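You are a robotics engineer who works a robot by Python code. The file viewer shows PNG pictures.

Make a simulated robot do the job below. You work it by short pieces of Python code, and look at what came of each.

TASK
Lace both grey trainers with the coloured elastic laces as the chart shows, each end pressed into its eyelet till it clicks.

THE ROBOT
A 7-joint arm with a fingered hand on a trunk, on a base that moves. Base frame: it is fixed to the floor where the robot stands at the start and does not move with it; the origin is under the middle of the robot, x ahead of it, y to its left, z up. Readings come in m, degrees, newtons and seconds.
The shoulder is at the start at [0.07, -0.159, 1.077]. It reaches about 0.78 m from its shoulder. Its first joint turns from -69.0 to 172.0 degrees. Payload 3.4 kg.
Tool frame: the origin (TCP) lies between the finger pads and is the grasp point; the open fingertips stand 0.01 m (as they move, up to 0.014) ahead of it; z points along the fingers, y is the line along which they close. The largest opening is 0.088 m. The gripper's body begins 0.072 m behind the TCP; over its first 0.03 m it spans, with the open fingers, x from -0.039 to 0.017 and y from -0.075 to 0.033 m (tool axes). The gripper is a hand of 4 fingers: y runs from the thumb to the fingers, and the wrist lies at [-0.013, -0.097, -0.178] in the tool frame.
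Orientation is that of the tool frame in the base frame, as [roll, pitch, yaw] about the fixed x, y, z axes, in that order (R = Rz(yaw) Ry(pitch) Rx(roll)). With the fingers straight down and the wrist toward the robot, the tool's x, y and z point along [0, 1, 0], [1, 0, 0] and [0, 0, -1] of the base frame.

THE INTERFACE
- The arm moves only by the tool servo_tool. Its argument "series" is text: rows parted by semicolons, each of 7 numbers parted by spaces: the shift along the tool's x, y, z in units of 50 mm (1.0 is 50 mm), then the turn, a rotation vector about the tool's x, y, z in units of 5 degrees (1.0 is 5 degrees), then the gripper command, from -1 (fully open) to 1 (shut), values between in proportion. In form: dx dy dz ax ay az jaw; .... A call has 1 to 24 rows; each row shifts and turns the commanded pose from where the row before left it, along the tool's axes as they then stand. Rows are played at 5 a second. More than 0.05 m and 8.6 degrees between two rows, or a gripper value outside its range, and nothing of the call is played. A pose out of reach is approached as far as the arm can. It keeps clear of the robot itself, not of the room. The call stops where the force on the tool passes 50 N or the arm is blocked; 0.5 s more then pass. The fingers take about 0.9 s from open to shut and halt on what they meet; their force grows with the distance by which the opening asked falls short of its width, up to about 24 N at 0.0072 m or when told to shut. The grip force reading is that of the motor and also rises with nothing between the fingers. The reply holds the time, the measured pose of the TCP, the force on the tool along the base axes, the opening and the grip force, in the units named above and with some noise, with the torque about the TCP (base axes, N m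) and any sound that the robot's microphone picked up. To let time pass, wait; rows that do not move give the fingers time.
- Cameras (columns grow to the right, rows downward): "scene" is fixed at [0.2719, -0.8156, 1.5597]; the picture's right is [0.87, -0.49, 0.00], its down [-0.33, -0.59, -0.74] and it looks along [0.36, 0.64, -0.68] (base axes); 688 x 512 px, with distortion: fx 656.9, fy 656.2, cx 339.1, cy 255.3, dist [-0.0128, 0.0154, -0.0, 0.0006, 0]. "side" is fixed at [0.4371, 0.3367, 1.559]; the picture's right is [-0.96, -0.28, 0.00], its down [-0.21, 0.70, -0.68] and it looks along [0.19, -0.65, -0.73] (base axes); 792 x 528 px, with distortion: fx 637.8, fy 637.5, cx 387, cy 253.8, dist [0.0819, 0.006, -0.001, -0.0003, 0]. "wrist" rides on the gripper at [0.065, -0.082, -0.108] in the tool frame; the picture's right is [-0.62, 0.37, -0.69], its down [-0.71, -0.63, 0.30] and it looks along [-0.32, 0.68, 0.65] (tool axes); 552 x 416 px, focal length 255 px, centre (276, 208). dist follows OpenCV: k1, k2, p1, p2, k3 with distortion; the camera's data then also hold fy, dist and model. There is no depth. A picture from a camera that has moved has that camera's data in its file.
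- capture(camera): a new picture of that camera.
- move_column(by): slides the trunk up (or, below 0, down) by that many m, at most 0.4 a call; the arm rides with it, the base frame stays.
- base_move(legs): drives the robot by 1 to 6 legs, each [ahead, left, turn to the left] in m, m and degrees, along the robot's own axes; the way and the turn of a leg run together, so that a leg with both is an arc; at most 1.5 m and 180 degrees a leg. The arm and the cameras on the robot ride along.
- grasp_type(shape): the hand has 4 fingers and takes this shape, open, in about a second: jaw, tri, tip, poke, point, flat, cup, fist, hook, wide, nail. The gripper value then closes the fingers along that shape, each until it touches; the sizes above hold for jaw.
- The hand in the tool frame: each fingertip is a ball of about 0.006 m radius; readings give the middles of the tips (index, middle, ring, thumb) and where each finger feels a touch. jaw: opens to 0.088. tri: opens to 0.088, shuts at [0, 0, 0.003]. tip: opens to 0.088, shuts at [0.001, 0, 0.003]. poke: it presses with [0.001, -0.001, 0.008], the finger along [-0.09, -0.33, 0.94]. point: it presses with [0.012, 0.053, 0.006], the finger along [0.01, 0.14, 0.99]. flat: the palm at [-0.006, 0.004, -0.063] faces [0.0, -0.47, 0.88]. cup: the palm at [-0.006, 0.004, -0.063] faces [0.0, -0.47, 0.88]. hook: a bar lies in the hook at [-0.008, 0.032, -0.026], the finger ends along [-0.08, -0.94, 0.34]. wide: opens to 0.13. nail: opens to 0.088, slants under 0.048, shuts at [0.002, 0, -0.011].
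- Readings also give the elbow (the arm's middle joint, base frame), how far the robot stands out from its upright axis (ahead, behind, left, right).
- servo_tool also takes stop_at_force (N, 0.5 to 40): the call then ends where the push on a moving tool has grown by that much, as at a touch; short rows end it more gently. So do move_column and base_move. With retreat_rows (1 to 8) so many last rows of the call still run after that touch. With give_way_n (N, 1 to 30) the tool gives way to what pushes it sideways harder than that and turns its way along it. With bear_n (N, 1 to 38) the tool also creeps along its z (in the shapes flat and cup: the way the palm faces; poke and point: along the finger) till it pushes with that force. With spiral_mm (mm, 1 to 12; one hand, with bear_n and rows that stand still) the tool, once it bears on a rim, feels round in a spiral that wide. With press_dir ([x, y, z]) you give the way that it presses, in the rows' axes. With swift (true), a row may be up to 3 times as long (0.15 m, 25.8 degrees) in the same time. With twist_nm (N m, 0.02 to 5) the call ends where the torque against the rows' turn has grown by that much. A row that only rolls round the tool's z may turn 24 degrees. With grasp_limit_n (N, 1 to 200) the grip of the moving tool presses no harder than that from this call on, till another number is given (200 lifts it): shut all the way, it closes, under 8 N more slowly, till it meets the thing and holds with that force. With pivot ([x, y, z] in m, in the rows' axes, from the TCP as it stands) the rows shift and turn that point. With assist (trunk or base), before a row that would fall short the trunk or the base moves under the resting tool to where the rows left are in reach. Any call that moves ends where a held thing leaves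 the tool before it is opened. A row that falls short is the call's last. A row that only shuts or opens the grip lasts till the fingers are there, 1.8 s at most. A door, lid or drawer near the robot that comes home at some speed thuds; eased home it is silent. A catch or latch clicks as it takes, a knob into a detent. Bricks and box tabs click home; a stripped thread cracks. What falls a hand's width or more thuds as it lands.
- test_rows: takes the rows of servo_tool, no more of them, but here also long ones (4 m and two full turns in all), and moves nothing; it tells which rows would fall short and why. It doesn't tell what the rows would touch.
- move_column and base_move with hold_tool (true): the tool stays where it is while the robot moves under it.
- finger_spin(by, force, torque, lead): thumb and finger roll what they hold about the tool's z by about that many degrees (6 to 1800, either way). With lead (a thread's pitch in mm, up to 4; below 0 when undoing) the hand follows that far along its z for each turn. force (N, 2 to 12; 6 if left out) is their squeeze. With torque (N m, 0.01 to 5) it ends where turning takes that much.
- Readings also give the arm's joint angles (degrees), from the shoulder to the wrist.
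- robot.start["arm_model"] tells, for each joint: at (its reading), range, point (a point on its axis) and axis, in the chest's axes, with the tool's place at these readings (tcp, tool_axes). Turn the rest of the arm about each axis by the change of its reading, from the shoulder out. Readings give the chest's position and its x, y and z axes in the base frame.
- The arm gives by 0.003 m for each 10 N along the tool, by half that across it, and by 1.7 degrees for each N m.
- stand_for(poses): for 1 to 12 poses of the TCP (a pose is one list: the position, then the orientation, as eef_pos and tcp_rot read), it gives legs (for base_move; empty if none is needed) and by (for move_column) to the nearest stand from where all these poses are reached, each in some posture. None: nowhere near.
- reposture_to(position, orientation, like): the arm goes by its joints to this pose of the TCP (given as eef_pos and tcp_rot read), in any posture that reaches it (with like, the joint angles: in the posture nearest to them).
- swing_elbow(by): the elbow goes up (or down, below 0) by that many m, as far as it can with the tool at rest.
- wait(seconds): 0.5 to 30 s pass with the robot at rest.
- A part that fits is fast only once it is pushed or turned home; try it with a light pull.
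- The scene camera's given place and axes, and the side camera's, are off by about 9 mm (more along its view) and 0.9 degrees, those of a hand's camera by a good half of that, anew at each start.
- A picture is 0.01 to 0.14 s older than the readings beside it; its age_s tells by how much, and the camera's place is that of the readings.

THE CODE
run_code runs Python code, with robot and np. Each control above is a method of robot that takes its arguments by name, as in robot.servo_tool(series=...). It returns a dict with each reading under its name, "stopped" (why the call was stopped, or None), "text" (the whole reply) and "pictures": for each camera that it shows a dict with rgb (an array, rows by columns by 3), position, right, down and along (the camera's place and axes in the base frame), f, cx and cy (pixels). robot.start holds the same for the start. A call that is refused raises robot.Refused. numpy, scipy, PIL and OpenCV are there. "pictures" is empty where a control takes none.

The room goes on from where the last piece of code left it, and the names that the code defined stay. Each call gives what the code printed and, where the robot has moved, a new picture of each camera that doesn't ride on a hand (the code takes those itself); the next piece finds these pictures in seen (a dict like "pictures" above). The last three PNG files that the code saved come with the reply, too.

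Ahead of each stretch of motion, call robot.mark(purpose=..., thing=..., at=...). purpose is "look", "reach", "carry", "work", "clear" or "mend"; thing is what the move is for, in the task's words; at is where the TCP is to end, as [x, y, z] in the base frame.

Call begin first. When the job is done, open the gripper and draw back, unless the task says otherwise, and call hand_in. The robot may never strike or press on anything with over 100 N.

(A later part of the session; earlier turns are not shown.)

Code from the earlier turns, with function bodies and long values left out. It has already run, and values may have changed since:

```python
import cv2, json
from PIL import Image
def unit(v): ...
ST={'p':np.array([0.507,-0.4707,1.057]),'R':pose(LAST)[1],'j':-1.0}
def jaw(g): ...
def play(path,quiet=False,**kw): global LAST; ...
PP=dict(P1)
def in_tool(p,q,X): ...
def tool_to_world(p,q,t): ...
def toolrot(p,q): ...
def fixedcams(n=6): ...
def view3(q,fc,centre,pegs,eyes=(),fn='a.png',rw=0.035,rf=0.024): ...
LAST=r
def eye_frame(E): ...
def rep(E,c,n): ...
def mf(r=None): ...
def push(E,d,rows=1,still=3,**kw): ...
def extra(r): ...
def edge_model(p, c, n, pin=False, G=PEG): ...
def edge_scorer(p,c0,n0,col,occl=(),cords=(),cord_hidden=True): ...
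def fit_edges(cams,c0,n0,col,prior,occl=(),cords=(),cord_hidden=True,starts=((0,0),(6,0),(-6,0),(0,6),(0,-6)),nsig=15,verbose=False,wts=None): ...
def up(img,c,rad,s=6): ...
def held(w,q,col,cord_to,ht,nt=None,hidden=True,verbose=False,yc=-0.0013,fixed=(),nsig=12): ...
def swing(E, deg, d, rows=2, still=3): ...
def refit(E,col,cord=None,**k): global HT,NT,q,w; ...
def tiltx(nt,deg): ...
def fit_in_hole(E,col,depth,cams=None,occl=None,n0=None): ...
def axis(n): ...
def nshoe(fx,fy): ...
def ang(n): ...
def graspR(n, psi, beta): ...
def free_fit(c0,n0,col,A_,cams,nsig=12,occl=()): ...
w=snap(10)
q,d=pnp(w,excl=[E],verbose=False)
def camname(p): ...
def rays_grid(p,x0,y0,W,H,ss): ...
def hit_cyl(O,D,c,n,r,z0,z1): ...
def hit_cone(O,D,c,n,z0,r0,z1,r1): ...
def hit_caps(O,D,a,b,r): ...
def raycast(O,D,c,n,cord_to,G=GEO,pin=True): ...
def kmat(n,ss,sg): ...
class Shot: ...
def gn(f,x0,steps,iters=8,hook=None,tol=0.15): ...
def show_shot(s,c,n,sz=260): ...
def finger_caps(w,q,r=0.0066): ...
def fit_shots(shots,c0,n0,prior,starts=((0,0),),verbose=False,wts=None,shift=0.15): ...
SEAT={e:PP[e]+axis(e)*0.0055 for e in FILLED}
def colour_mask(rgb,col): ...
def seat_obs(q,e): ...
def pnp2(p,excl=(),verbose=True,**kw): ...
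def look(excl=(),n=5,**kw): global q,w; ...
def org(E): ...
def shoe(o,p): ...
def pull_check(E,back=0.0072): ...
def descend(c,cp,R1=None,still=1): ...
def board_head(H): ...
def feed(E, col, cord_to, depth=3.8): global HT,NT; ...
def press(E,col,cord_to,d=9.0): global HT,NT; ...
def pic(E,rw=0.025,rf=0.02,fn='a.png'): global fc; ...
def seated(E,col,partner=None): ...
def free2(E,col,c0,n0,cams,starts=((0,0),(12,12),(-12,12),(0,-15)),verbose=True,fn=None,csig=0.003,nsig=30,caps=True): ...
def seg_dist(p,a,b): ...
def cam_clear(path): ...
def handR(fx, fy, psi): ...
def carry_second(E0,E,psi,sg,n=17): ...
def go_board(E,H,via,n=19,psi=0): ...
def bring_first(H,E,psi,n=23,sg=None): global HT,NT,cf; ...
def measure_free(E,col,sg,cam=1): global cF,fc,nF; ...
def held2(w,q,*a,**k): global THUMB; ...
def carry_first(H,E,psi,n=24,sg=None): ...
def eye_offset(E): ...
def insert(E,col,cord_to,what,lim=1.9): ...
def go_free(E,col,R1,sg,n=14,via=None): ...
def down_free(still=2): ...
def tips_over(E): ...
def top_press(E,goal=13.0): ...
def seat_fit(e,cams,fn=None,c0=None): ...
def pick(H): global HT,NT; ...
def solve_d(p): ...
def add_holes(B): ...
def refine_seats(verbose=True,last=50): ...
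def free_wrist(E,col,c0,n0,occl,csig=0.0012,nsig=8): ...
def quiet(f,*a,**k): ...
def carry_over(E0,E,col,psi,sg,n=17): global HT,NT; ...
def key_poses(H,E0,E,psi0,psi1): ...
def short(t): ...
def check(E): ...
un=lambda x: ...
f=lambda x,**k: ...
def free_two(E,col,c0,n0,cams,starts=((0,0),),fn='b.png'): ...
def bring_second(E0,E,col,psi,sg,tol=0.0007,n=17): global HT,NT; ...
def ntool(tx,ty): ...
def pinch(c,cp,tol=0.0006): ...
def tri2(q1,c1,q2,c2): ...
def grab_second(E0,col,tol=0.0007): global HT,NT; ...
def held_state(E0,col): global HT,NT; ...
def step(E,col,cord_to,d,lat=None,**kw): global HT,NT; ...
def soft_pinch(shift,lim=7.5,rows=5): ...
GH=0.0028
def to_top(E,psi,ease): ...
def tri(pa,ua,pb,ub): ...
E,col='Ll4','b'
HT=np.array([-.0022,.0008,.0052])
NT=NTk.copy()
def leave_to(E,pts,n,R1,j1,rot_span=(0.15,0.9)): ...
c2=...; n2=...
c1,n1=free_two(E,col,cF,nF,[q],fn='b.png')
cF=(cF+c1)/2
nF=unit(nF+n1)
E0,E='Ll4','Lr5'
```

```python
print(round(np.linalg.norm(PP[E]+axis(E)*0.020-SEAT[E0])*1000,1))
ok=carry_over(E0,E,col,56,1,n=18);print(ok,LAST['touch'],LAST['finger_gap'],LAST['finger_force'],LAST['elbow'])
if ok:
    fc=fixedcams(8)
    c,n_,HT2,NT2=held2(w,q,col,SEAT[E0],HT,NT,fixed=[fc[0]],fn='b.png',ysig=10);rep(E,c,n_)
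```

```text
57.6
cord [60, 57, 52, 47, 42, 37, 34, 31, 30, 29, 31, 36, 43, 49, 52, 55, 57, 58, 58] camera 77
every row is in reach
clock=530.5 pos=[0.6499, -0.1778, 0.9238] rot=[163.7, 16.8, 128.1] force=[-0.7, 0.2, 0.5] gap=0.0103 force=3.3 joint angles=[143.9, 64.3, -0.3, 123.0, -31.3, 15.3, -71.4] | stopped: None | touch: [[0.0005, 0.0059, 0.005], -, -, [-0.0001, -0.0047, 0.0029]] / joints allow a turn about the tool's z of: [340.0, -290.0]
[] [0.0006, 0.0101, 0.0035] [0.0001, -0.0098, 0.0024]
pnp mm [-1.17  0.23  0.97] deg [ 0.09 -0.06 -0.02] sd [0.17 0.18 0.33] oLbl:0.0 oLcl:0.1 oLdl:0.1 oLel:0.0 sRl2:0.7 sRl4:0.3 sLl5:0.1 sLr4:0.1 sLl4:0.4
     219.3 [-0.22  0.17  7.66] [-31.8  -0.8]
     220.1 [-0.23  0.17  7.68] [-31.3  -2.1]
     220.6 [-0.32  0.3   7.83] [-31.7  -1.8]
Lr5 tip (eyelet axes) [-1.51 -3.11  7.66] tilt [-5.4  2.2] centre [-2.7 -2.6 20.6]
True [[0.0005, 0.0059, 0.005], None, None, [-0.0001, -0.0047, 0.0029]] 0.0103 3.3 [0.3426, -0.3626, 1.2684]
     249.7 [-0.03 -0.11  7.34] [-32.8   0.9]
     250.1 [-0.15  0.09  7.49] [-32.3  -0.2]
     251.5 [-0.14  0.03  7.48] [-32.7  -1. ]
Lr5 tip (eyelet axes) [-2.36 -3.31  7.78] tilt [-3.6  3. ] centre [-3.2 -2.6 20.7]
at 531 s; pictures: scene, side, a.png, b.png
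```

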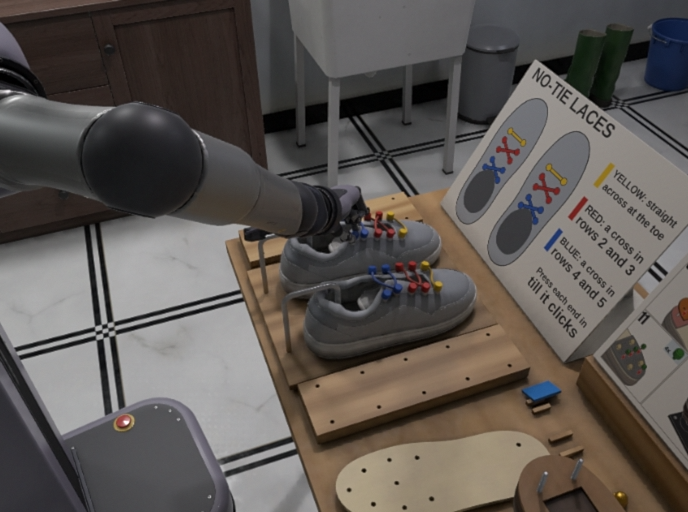

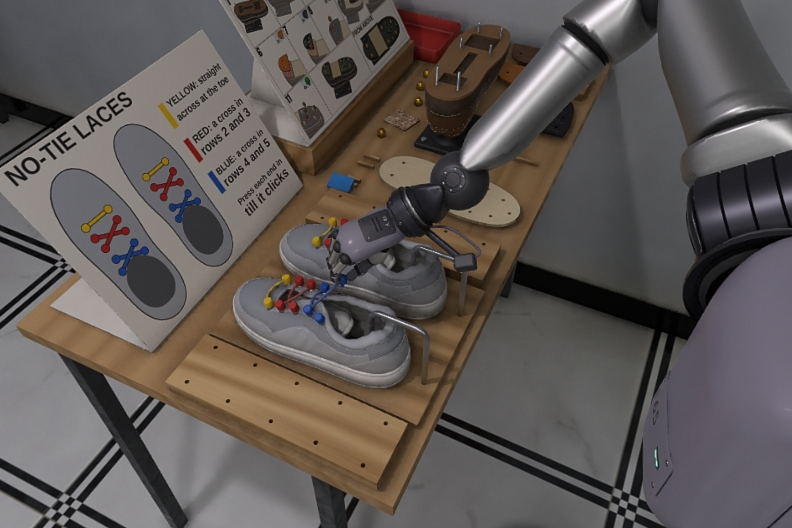

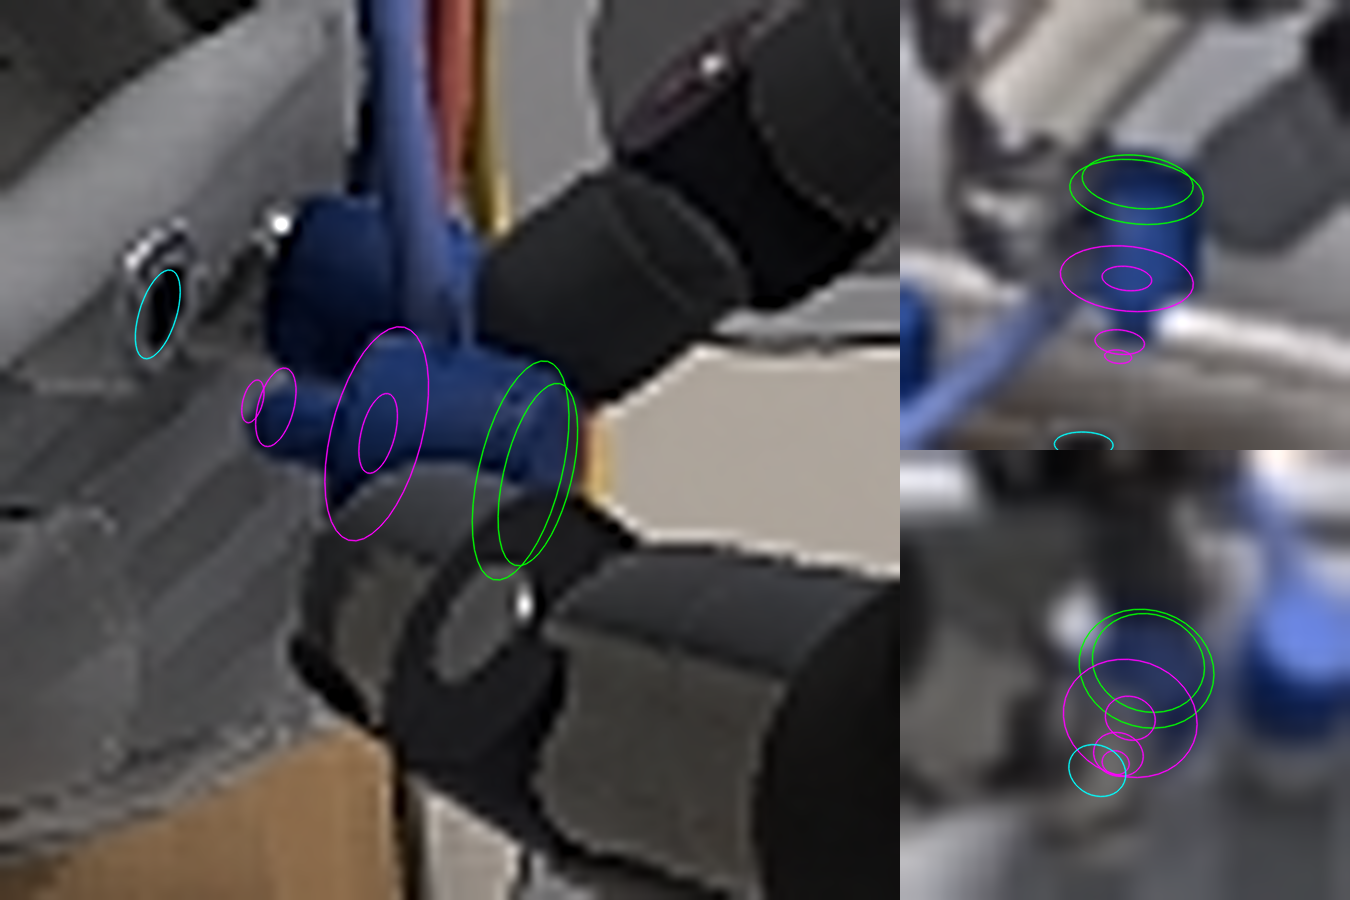

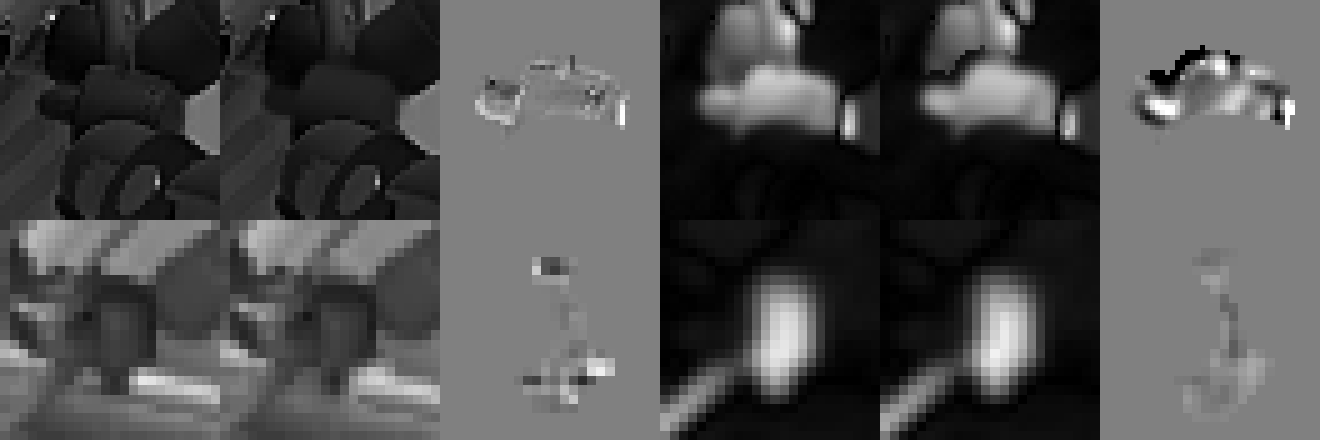

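```python
Rt=toolrot(w,q);ims=[]
for ht,tx,ty in (((0.1,-0.2,7.3),-33,2.5),((0.1,-0.3,7.2),-35,4),((0.3,-0.5,7.0),-37,3)):
    c=tool_to_world(w,q,np.array(ht)/1000);n_=Rt@ntool(tx,ty);view3(q,fc,tool_to_world(w,q,[.002,0,.009]),[(c,n_)],fn='t.png',rw=0.016,rf=0.016)
    im=np.array(Image.open('t.png'));ims.append(np.vstack([cv2.resize(np.clip(im[150:750,100:900]*1.9,0,255).astype(np.uint8),(520,390)),cv2.resize(im[0:450,900:1350],(520,520))]));rep(E,c,n_)
Image.fromarray(np.hstack(ims)).save('a.png')
```

```text
Lr5 tip (eyelet axes) [-2.78 -3.58  7.73] tilt [-2.4  4.2] centre [-3.3 -2.6 20.7]
Lr5 tip (eyelet axes) [-3.46 -3.63  7.8 ] tilt [0.1 4.2] centre [-3.4 -2.7 20.8]
Lr5 tip (eyelet axes) [-4.04 -3.19  7.81] tilt [1.1 2.2] centre [-3.8 -2.7 20.8]
at 531 s; pictures: t.png, a.png
```

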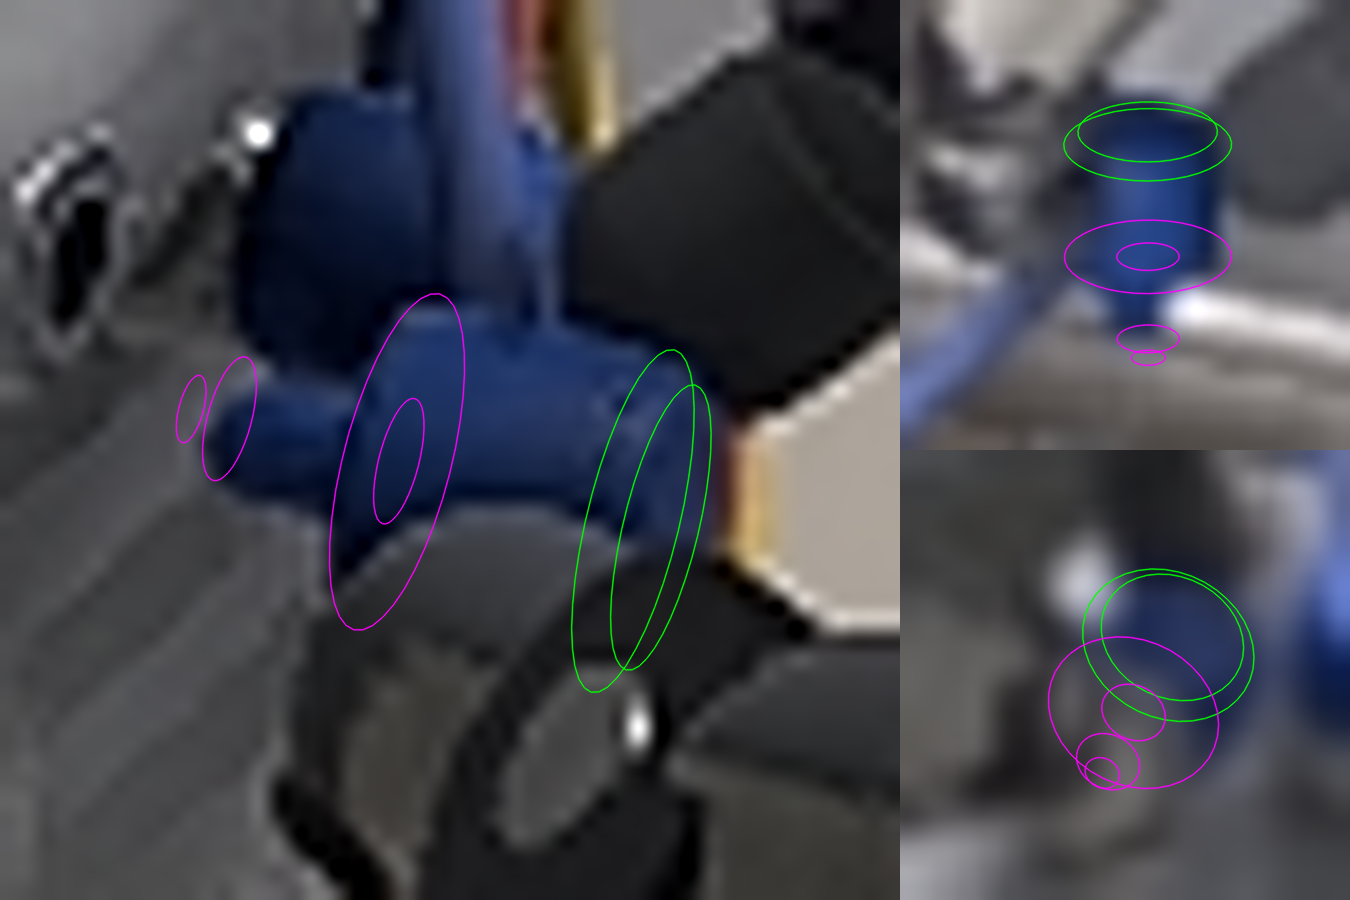

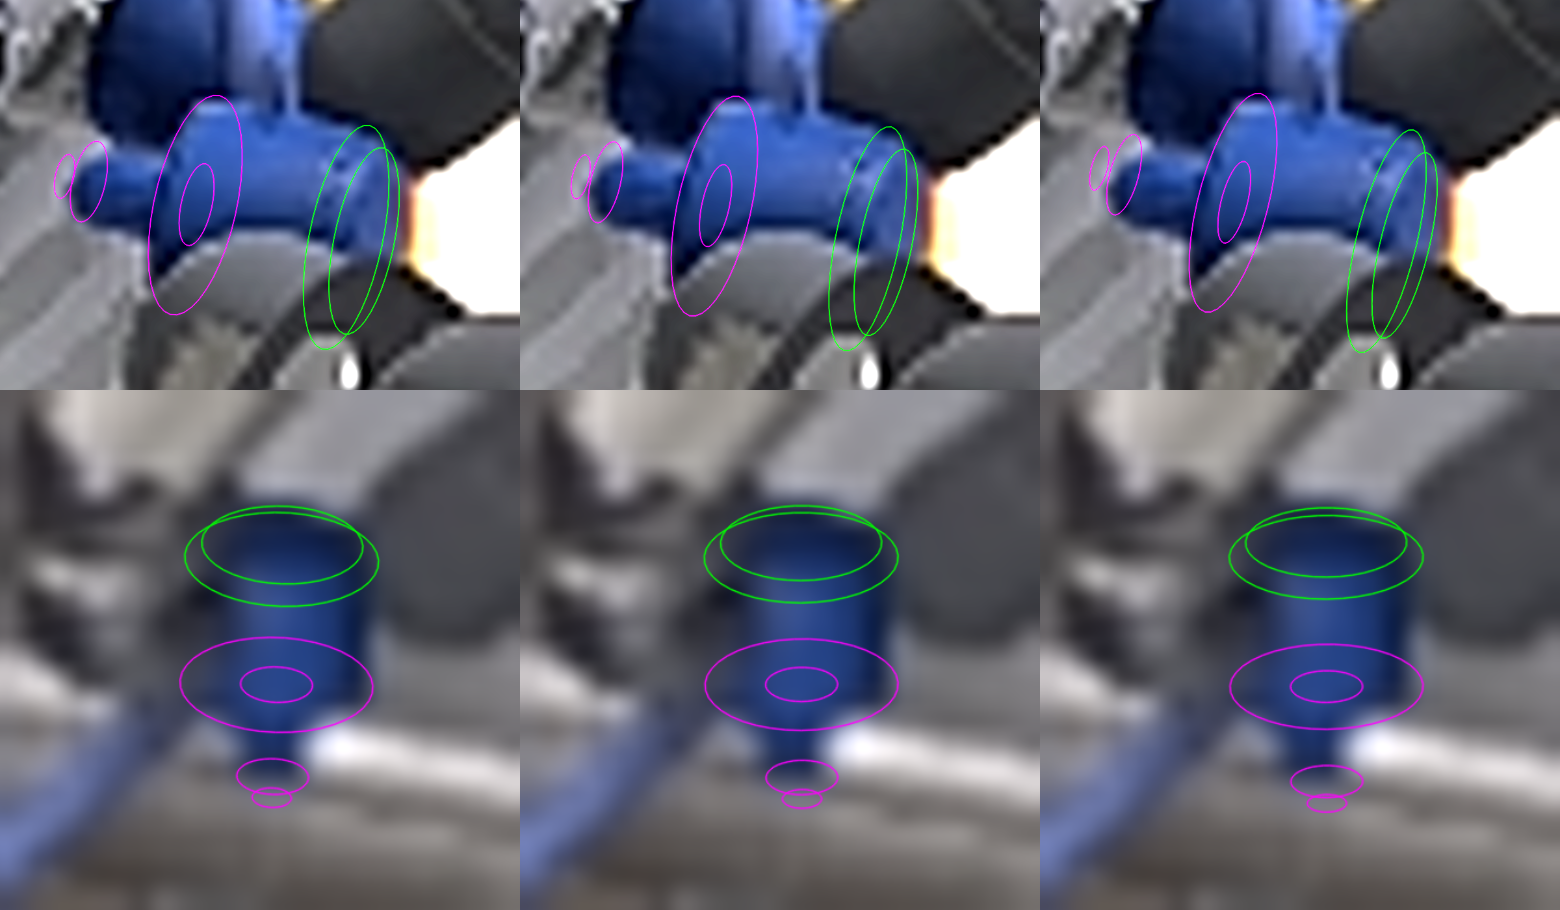

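```python
HT=np.array([0.0,-.0003,.0073]);NT=ntool(-32.7,3.5);NTk=NT.copy()
robot.mark(purpose='work',thing='blue lace, second end into left shoe eyelet r5',at=list(PP[E]+axis(E)*0.010))
print(feed(E,col,SEAT[E0],depth=4.5));print(LAST['touch'],LAST['finger_gap'],LAST['finger_force']);pic(E)
print(np.round(in_tool(w,q,PP[E]+axis(E)*0.0103)*1000,2),np.round(np.degrees(np.arcsin(toolrot(w,q).T@axis(E))),1))
```

```text
Lr5 tip (eyelet axes) [0.39 0.1  1.38] tilt [-0.1 -0.1] centre [ 0.4  0.1 14.4]
F [-0.08 -0.16  2.91] 7.0 0.0098 None [] [0.0008, 0.009, 0.0033] [-0.0001, -0.0085, 0.0015]
     222.6 [-2.09  0.65  8.5 ] [-36.   -1.8]
Lr5 tip (eyelet axes) [ 3.14  0.71 -3.41] tilt [-0.6 -6.3] centre [ 3.  -0.7  9.5]
False
[[0.0, 0.0067, 0.0031], None, None, [-0.0012, -0.0051, 0.0022]] 0.0098 7.0
[-0.17 -0.47  6.23] [-32.8   3.7 -56.9]
at 533 s; pictures: scene, side, a.png
```

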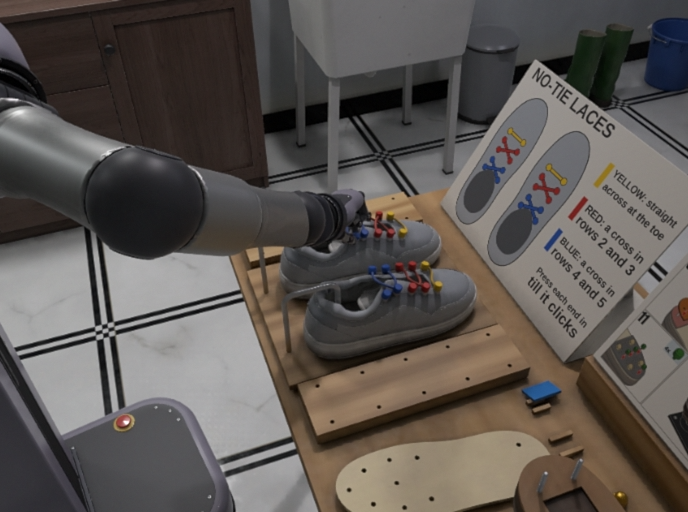

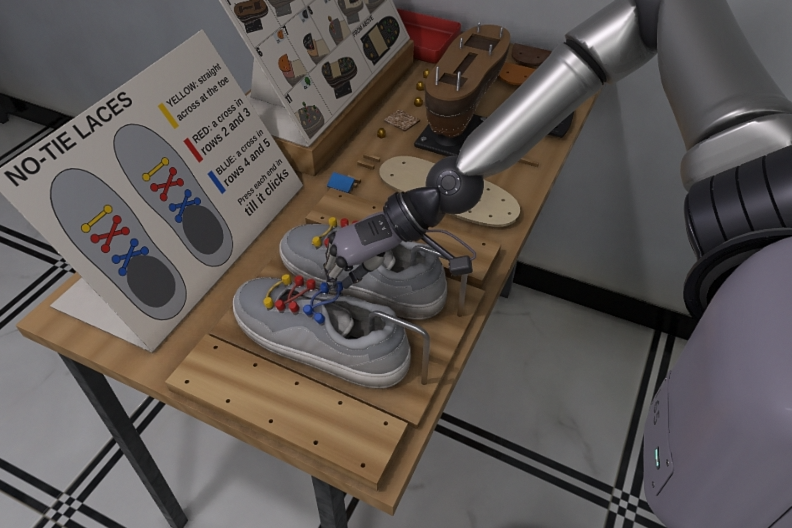

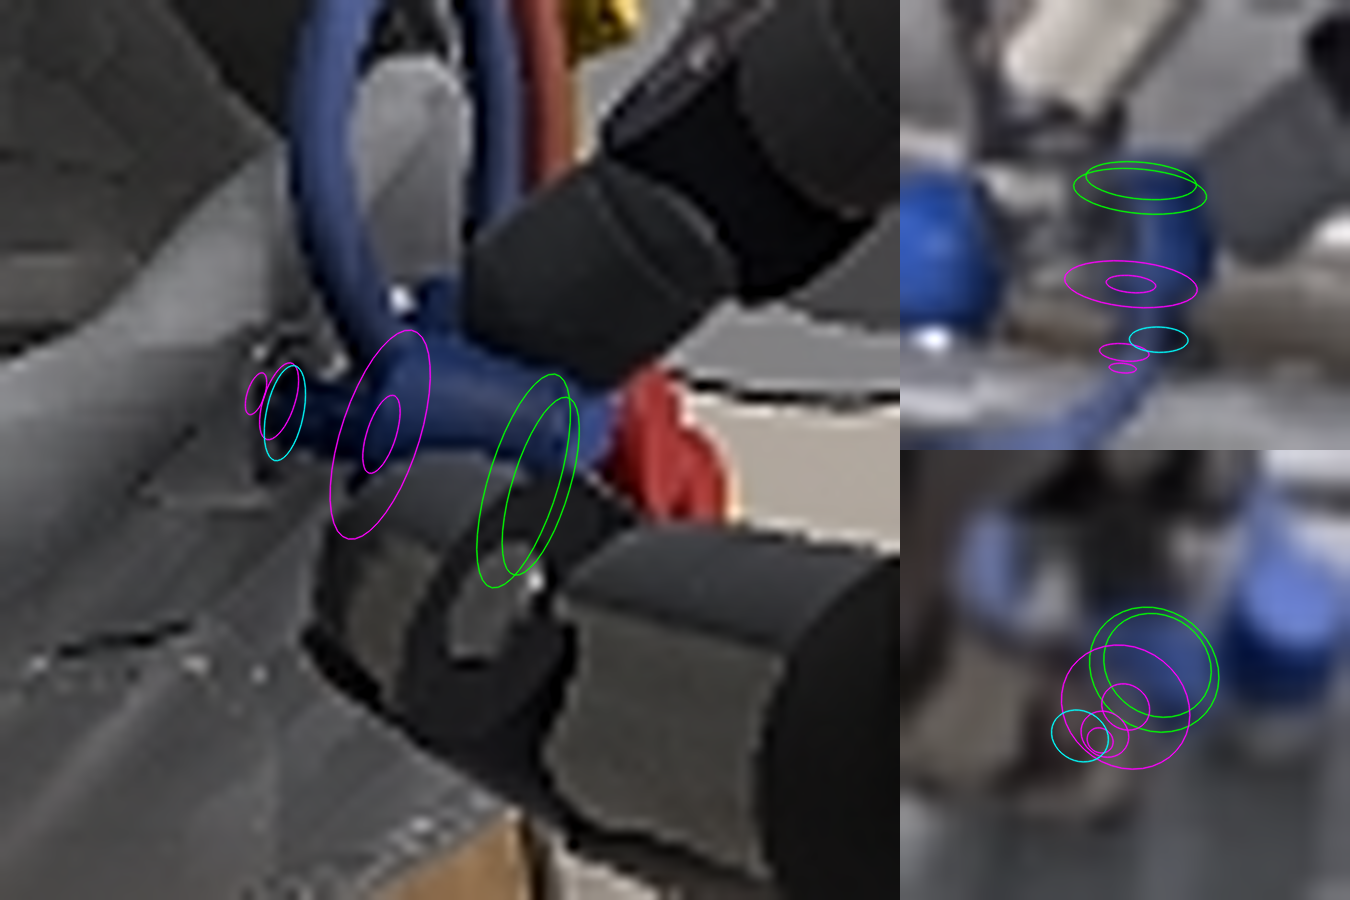

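```python
r=push(E,[0,0,-4.5],rows=2,still=2,grasp_limit_n=8.5);print(extra(r),r['fingertips'][0],r['fingertips'][3])
look(excl=[E],n=5,verbose=False);HT=in_tool(w,q,PP[E]+axis(E)*0.008);NT=toolrot(w,q).T@axis(E);print(np.round(HT*1000,2));pic(E)
```

```text
push [ 0.   0.  -4.5] F [-1.68  0.67  9.25] grip 8.8 0.0098 None ['touch: [[-0.0001, 0.0062, 0.0031], -, -, [-0.002, -0.005, 0.0025]]']
[] [0.0013, 0.0085, 0.0027] [-0.0001, -0.0085, 0.0015]
[-1.33 -0.79  5.8 ]
at 534 s; pictures: scene, side, a.png
```

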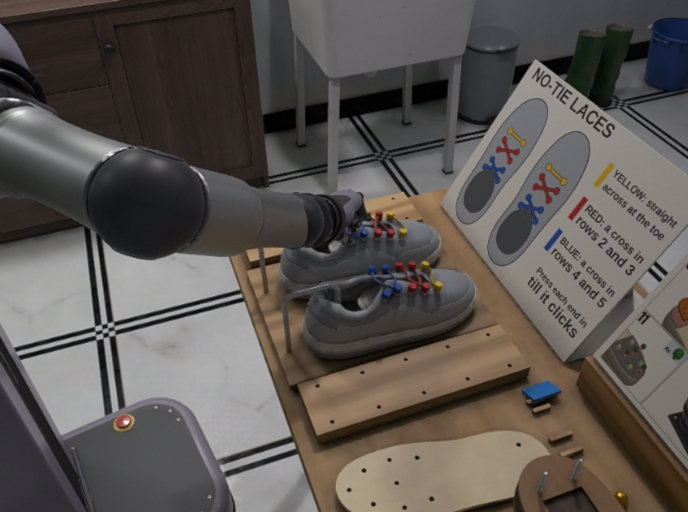

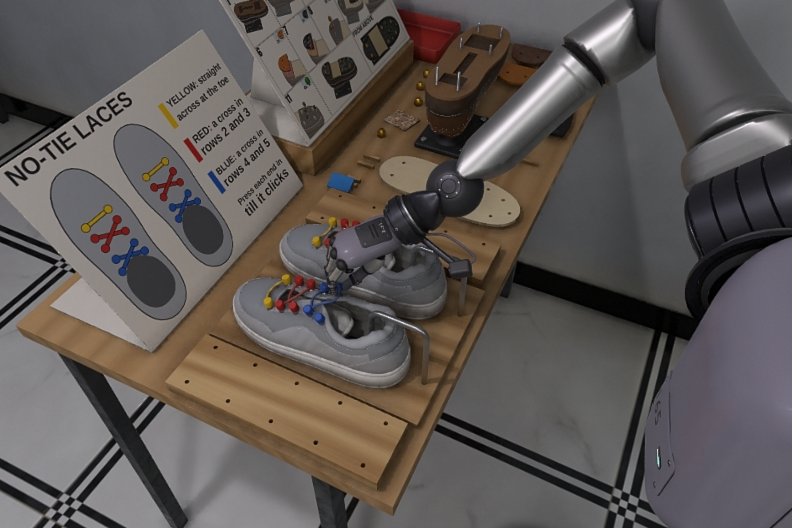

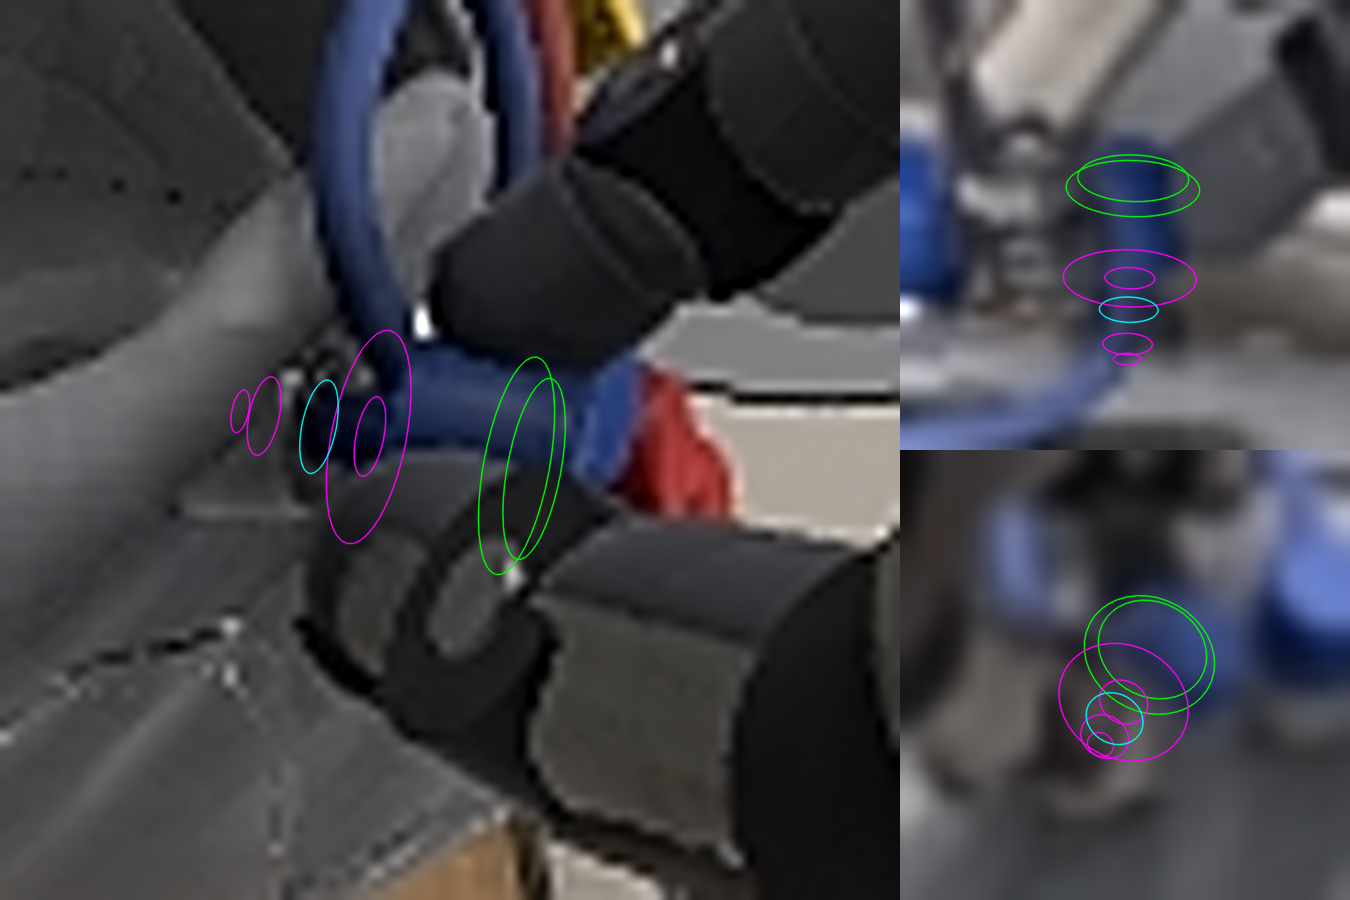

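```python
r=push(E,[-1.3,0.5,-1.2],rows=1,still=2);print(extra(r),r['fingertips'][0],r['fingertips'][3])
look(excl=[E],n=5,verbose=False);HT=in_tool(w,q,PP[E]+axis(E)*0.008);NT=toolrot(w,q).T@axis(E);print(np.round(HT*1000,2));pic(E)
```

```text
push [-1.3  0.5 -1.2] F [-1.73 -0.69  8.52] grip 8.4 0.0085 None ['touch: [[-0.0003, 0.0068, 0.0026], -, -, [-0.0022, -0.0048, 0.0022]]']
[] [0.0008, 0.0089, 0.0031] [-0.0001, -0.0085, 0.0015]
[-2.25 -0.77  5.44]
at 535 s; pictures: scene, side, a.png
```

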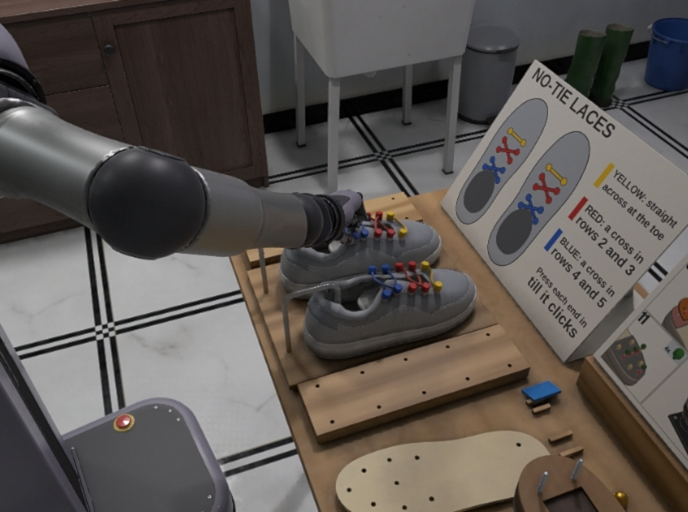

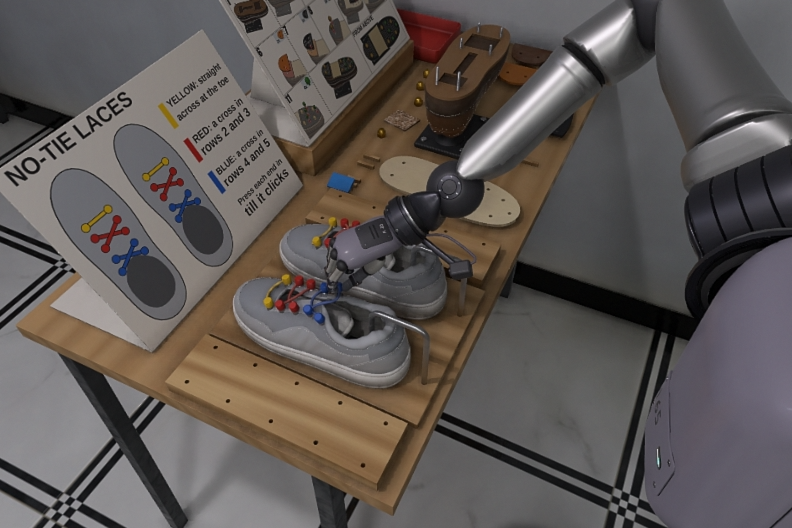

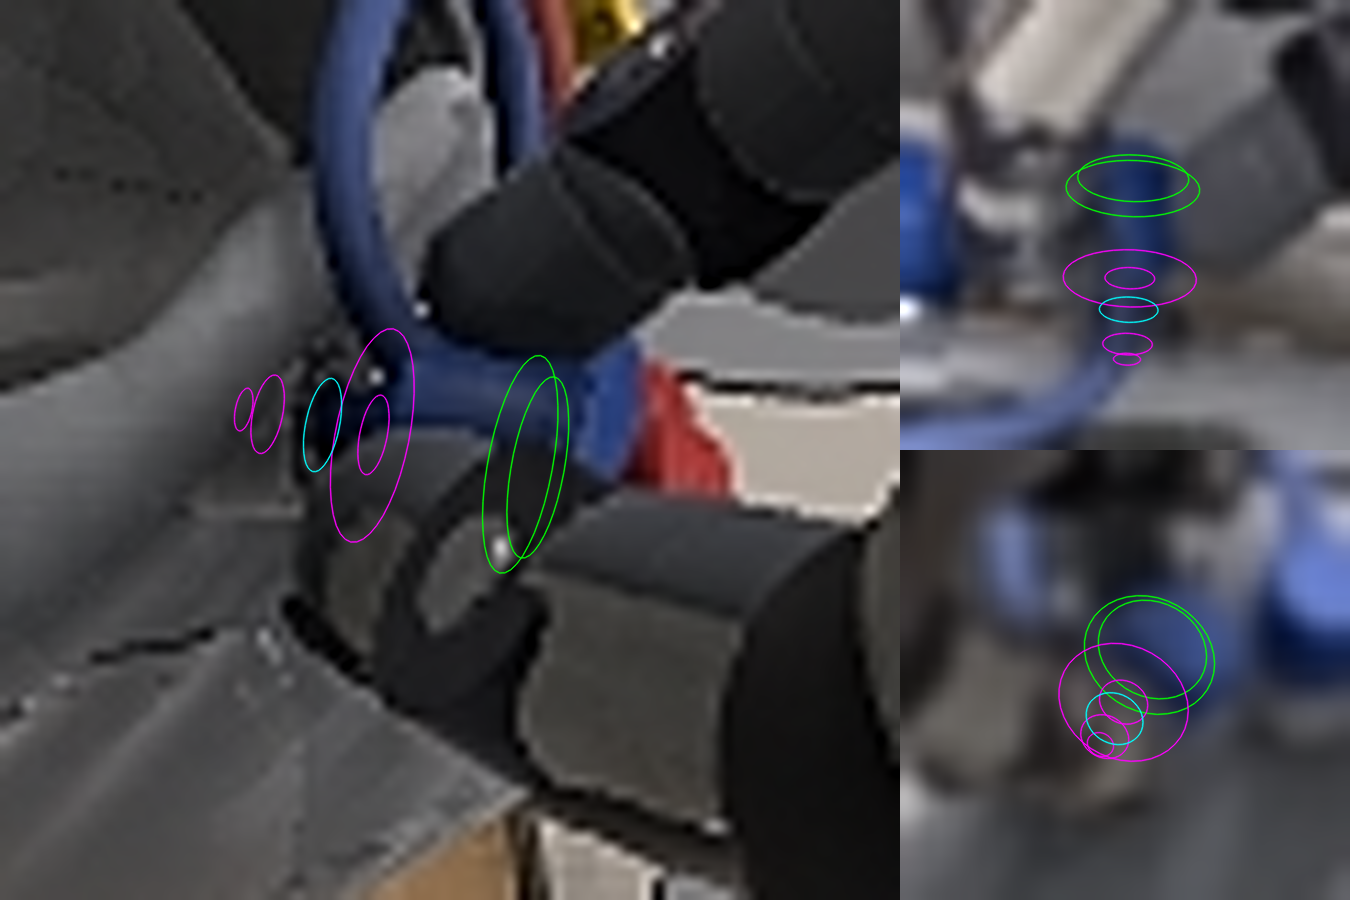

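```python
robot.mark(purpose='mend',thing='blue lace end, ease off to press it from the top',at=list(ST['p']+axis(E)*0.004))
r=push(E,[0,0,3.6],rows=2,still=2);print(extra(r),r['fingertips'][0],r['fingertips'][3])
look(excl=[E],n=6,verbose=False);HT=in_tool(w,q,PP[E]+axis(E)*0.0092);NT=toolrot(w,q).T@axis(E);print(np.round(HT*1000,2))
fc=fixedcams(10);view3(q,fc,PP[E]+axis(E)*0.008,[(PP[E]+axis(E)*0.0092,axis(E))],fn='t.png',rw=0.018,rf=0.018)
Image.fromarray(np.clip(np.array(Image.open('t.png'))*1.5,0,255).astype(np.uint8)).save('a.png')
```

```text
push [0.  0.  3.6] F [-0.71 -0.61  3.39] grip 8.2 0.0081 None ['touch: [[-0.0004, 0.0043, 0.0034], -, -, [-0.0012, -0.005, 0.0041]]']
[] [0.0008, 0.0089, 0.0031] [0.0001, -0.0085, 0.0018]
[-2.55 -0.6   5.38]
at 536 s; pictures: scene, side, t.png, a.png
```

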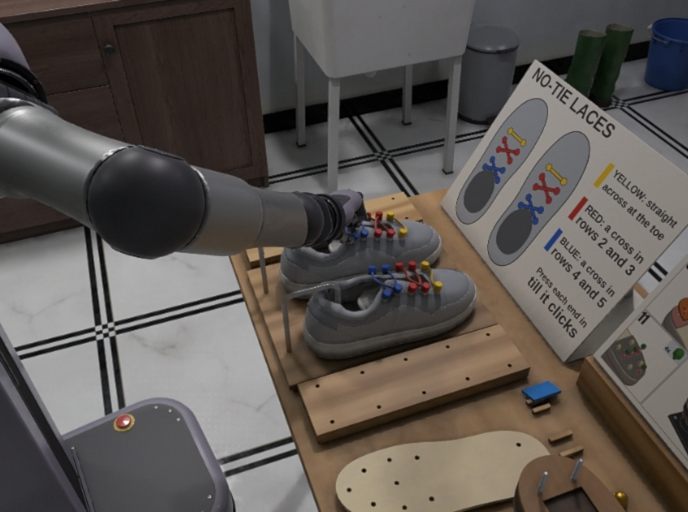

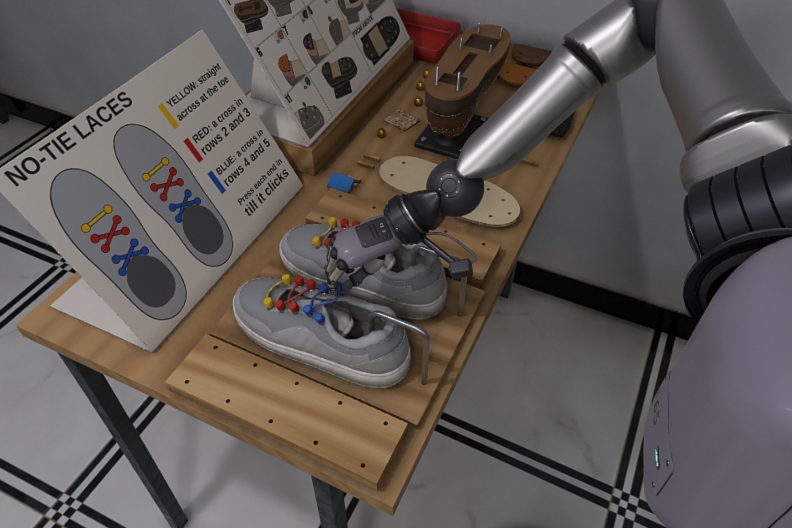

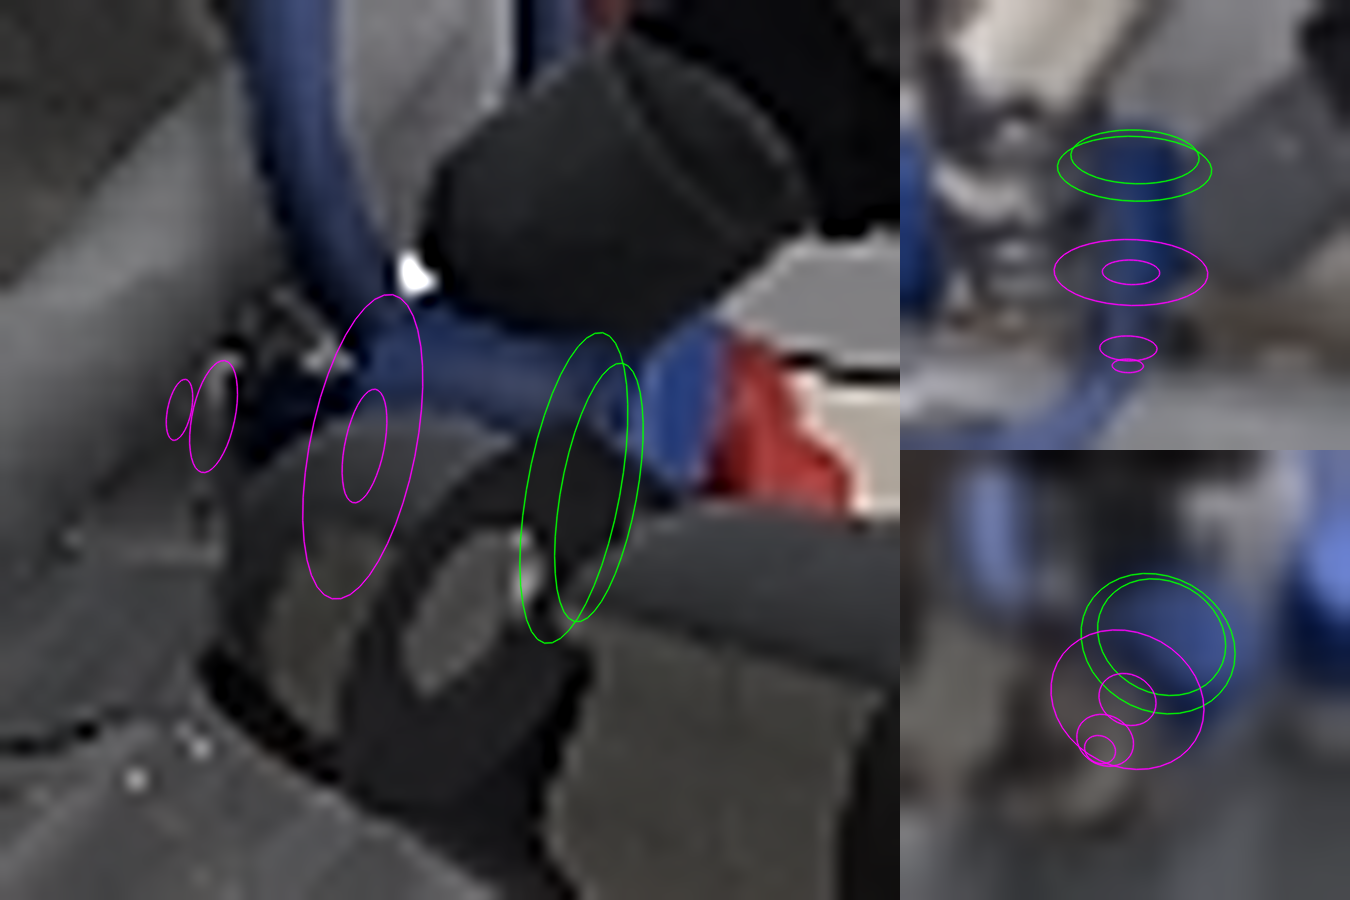

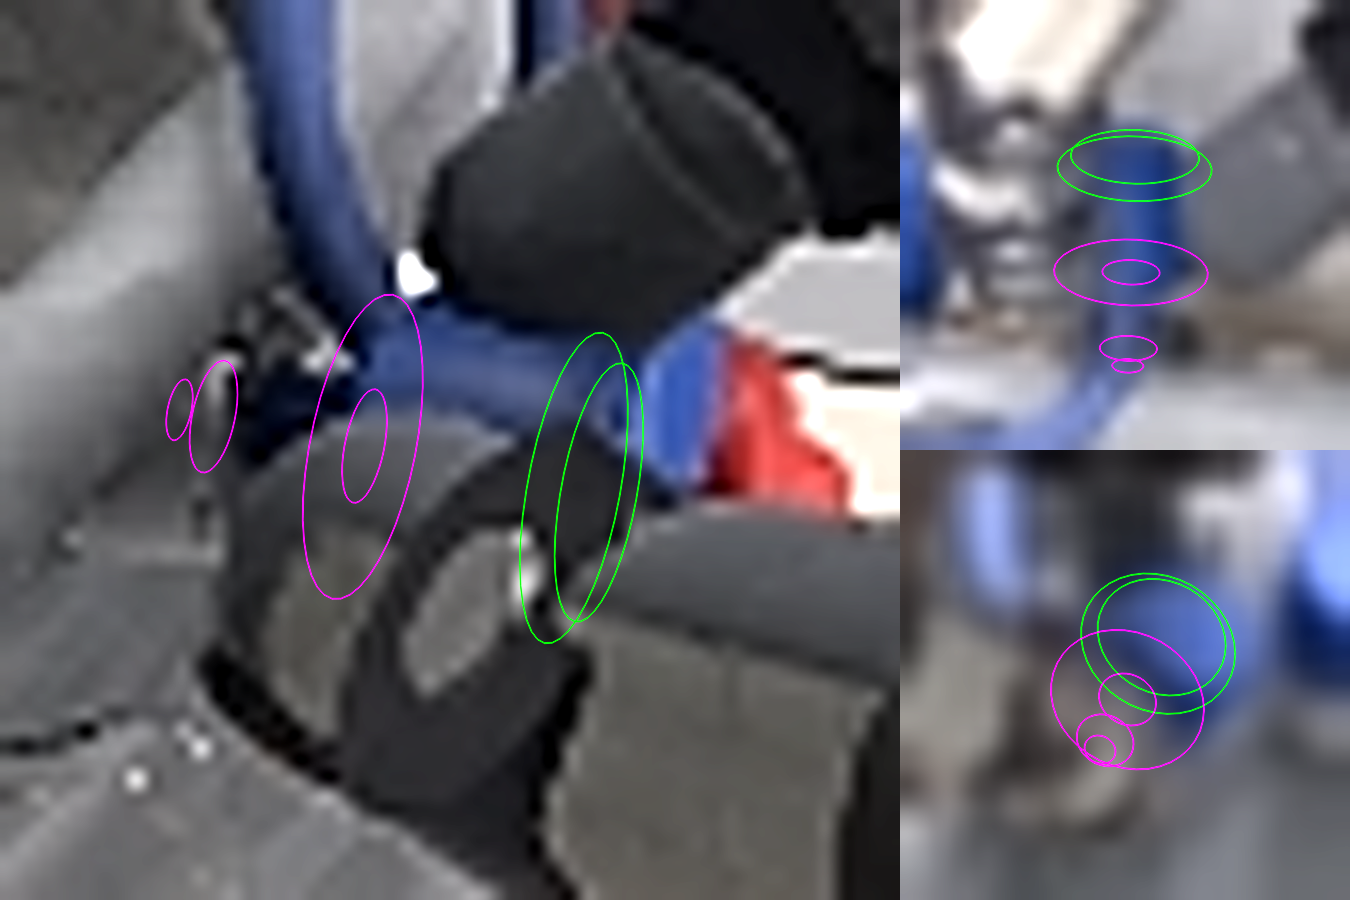

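```python
p=ST['p']+eye_frame(E)@np.array([-0.4,-0.3,1.8])/1000;R=ST['R']
r=play([(p,R,1.0),(p,R,1.0),(p,R,jaw(.018)),(p,R,jaw(.018))],quiet=True);print(np.round(mf()@eye_frame(E),2),r['stopped'],extra(r),r['fingertips'][0],r['fingertips'][3],r.get('touch'))
look(excl=[E],n=6,verbose=False);HT=in_tool(w,q,PP[E]+axis(E)*0.0092);print(np.round(HT*1000,2))
fc=fixedcams(10);view3(q,fc,PP[E]+axis(E)*0.008,[(PP[E]+axis(E)*0.0092,axis(E))],fn='t.png',rw=0.018,rf=0.018)
Image.fromarray(np.clip(np.array(Image.open('t.png'))*1.5,0,255).astype(np.uint8)).save('t.png')
```

```text
[-0.22  0.07  0.39] None [] [0.0006, 0.0152, 0.0023] [-0.0004, -0.015, 0.0011] None
[-1.66 -0.04  5.84]
at 538 s; pictures: scene, side, t.png
```

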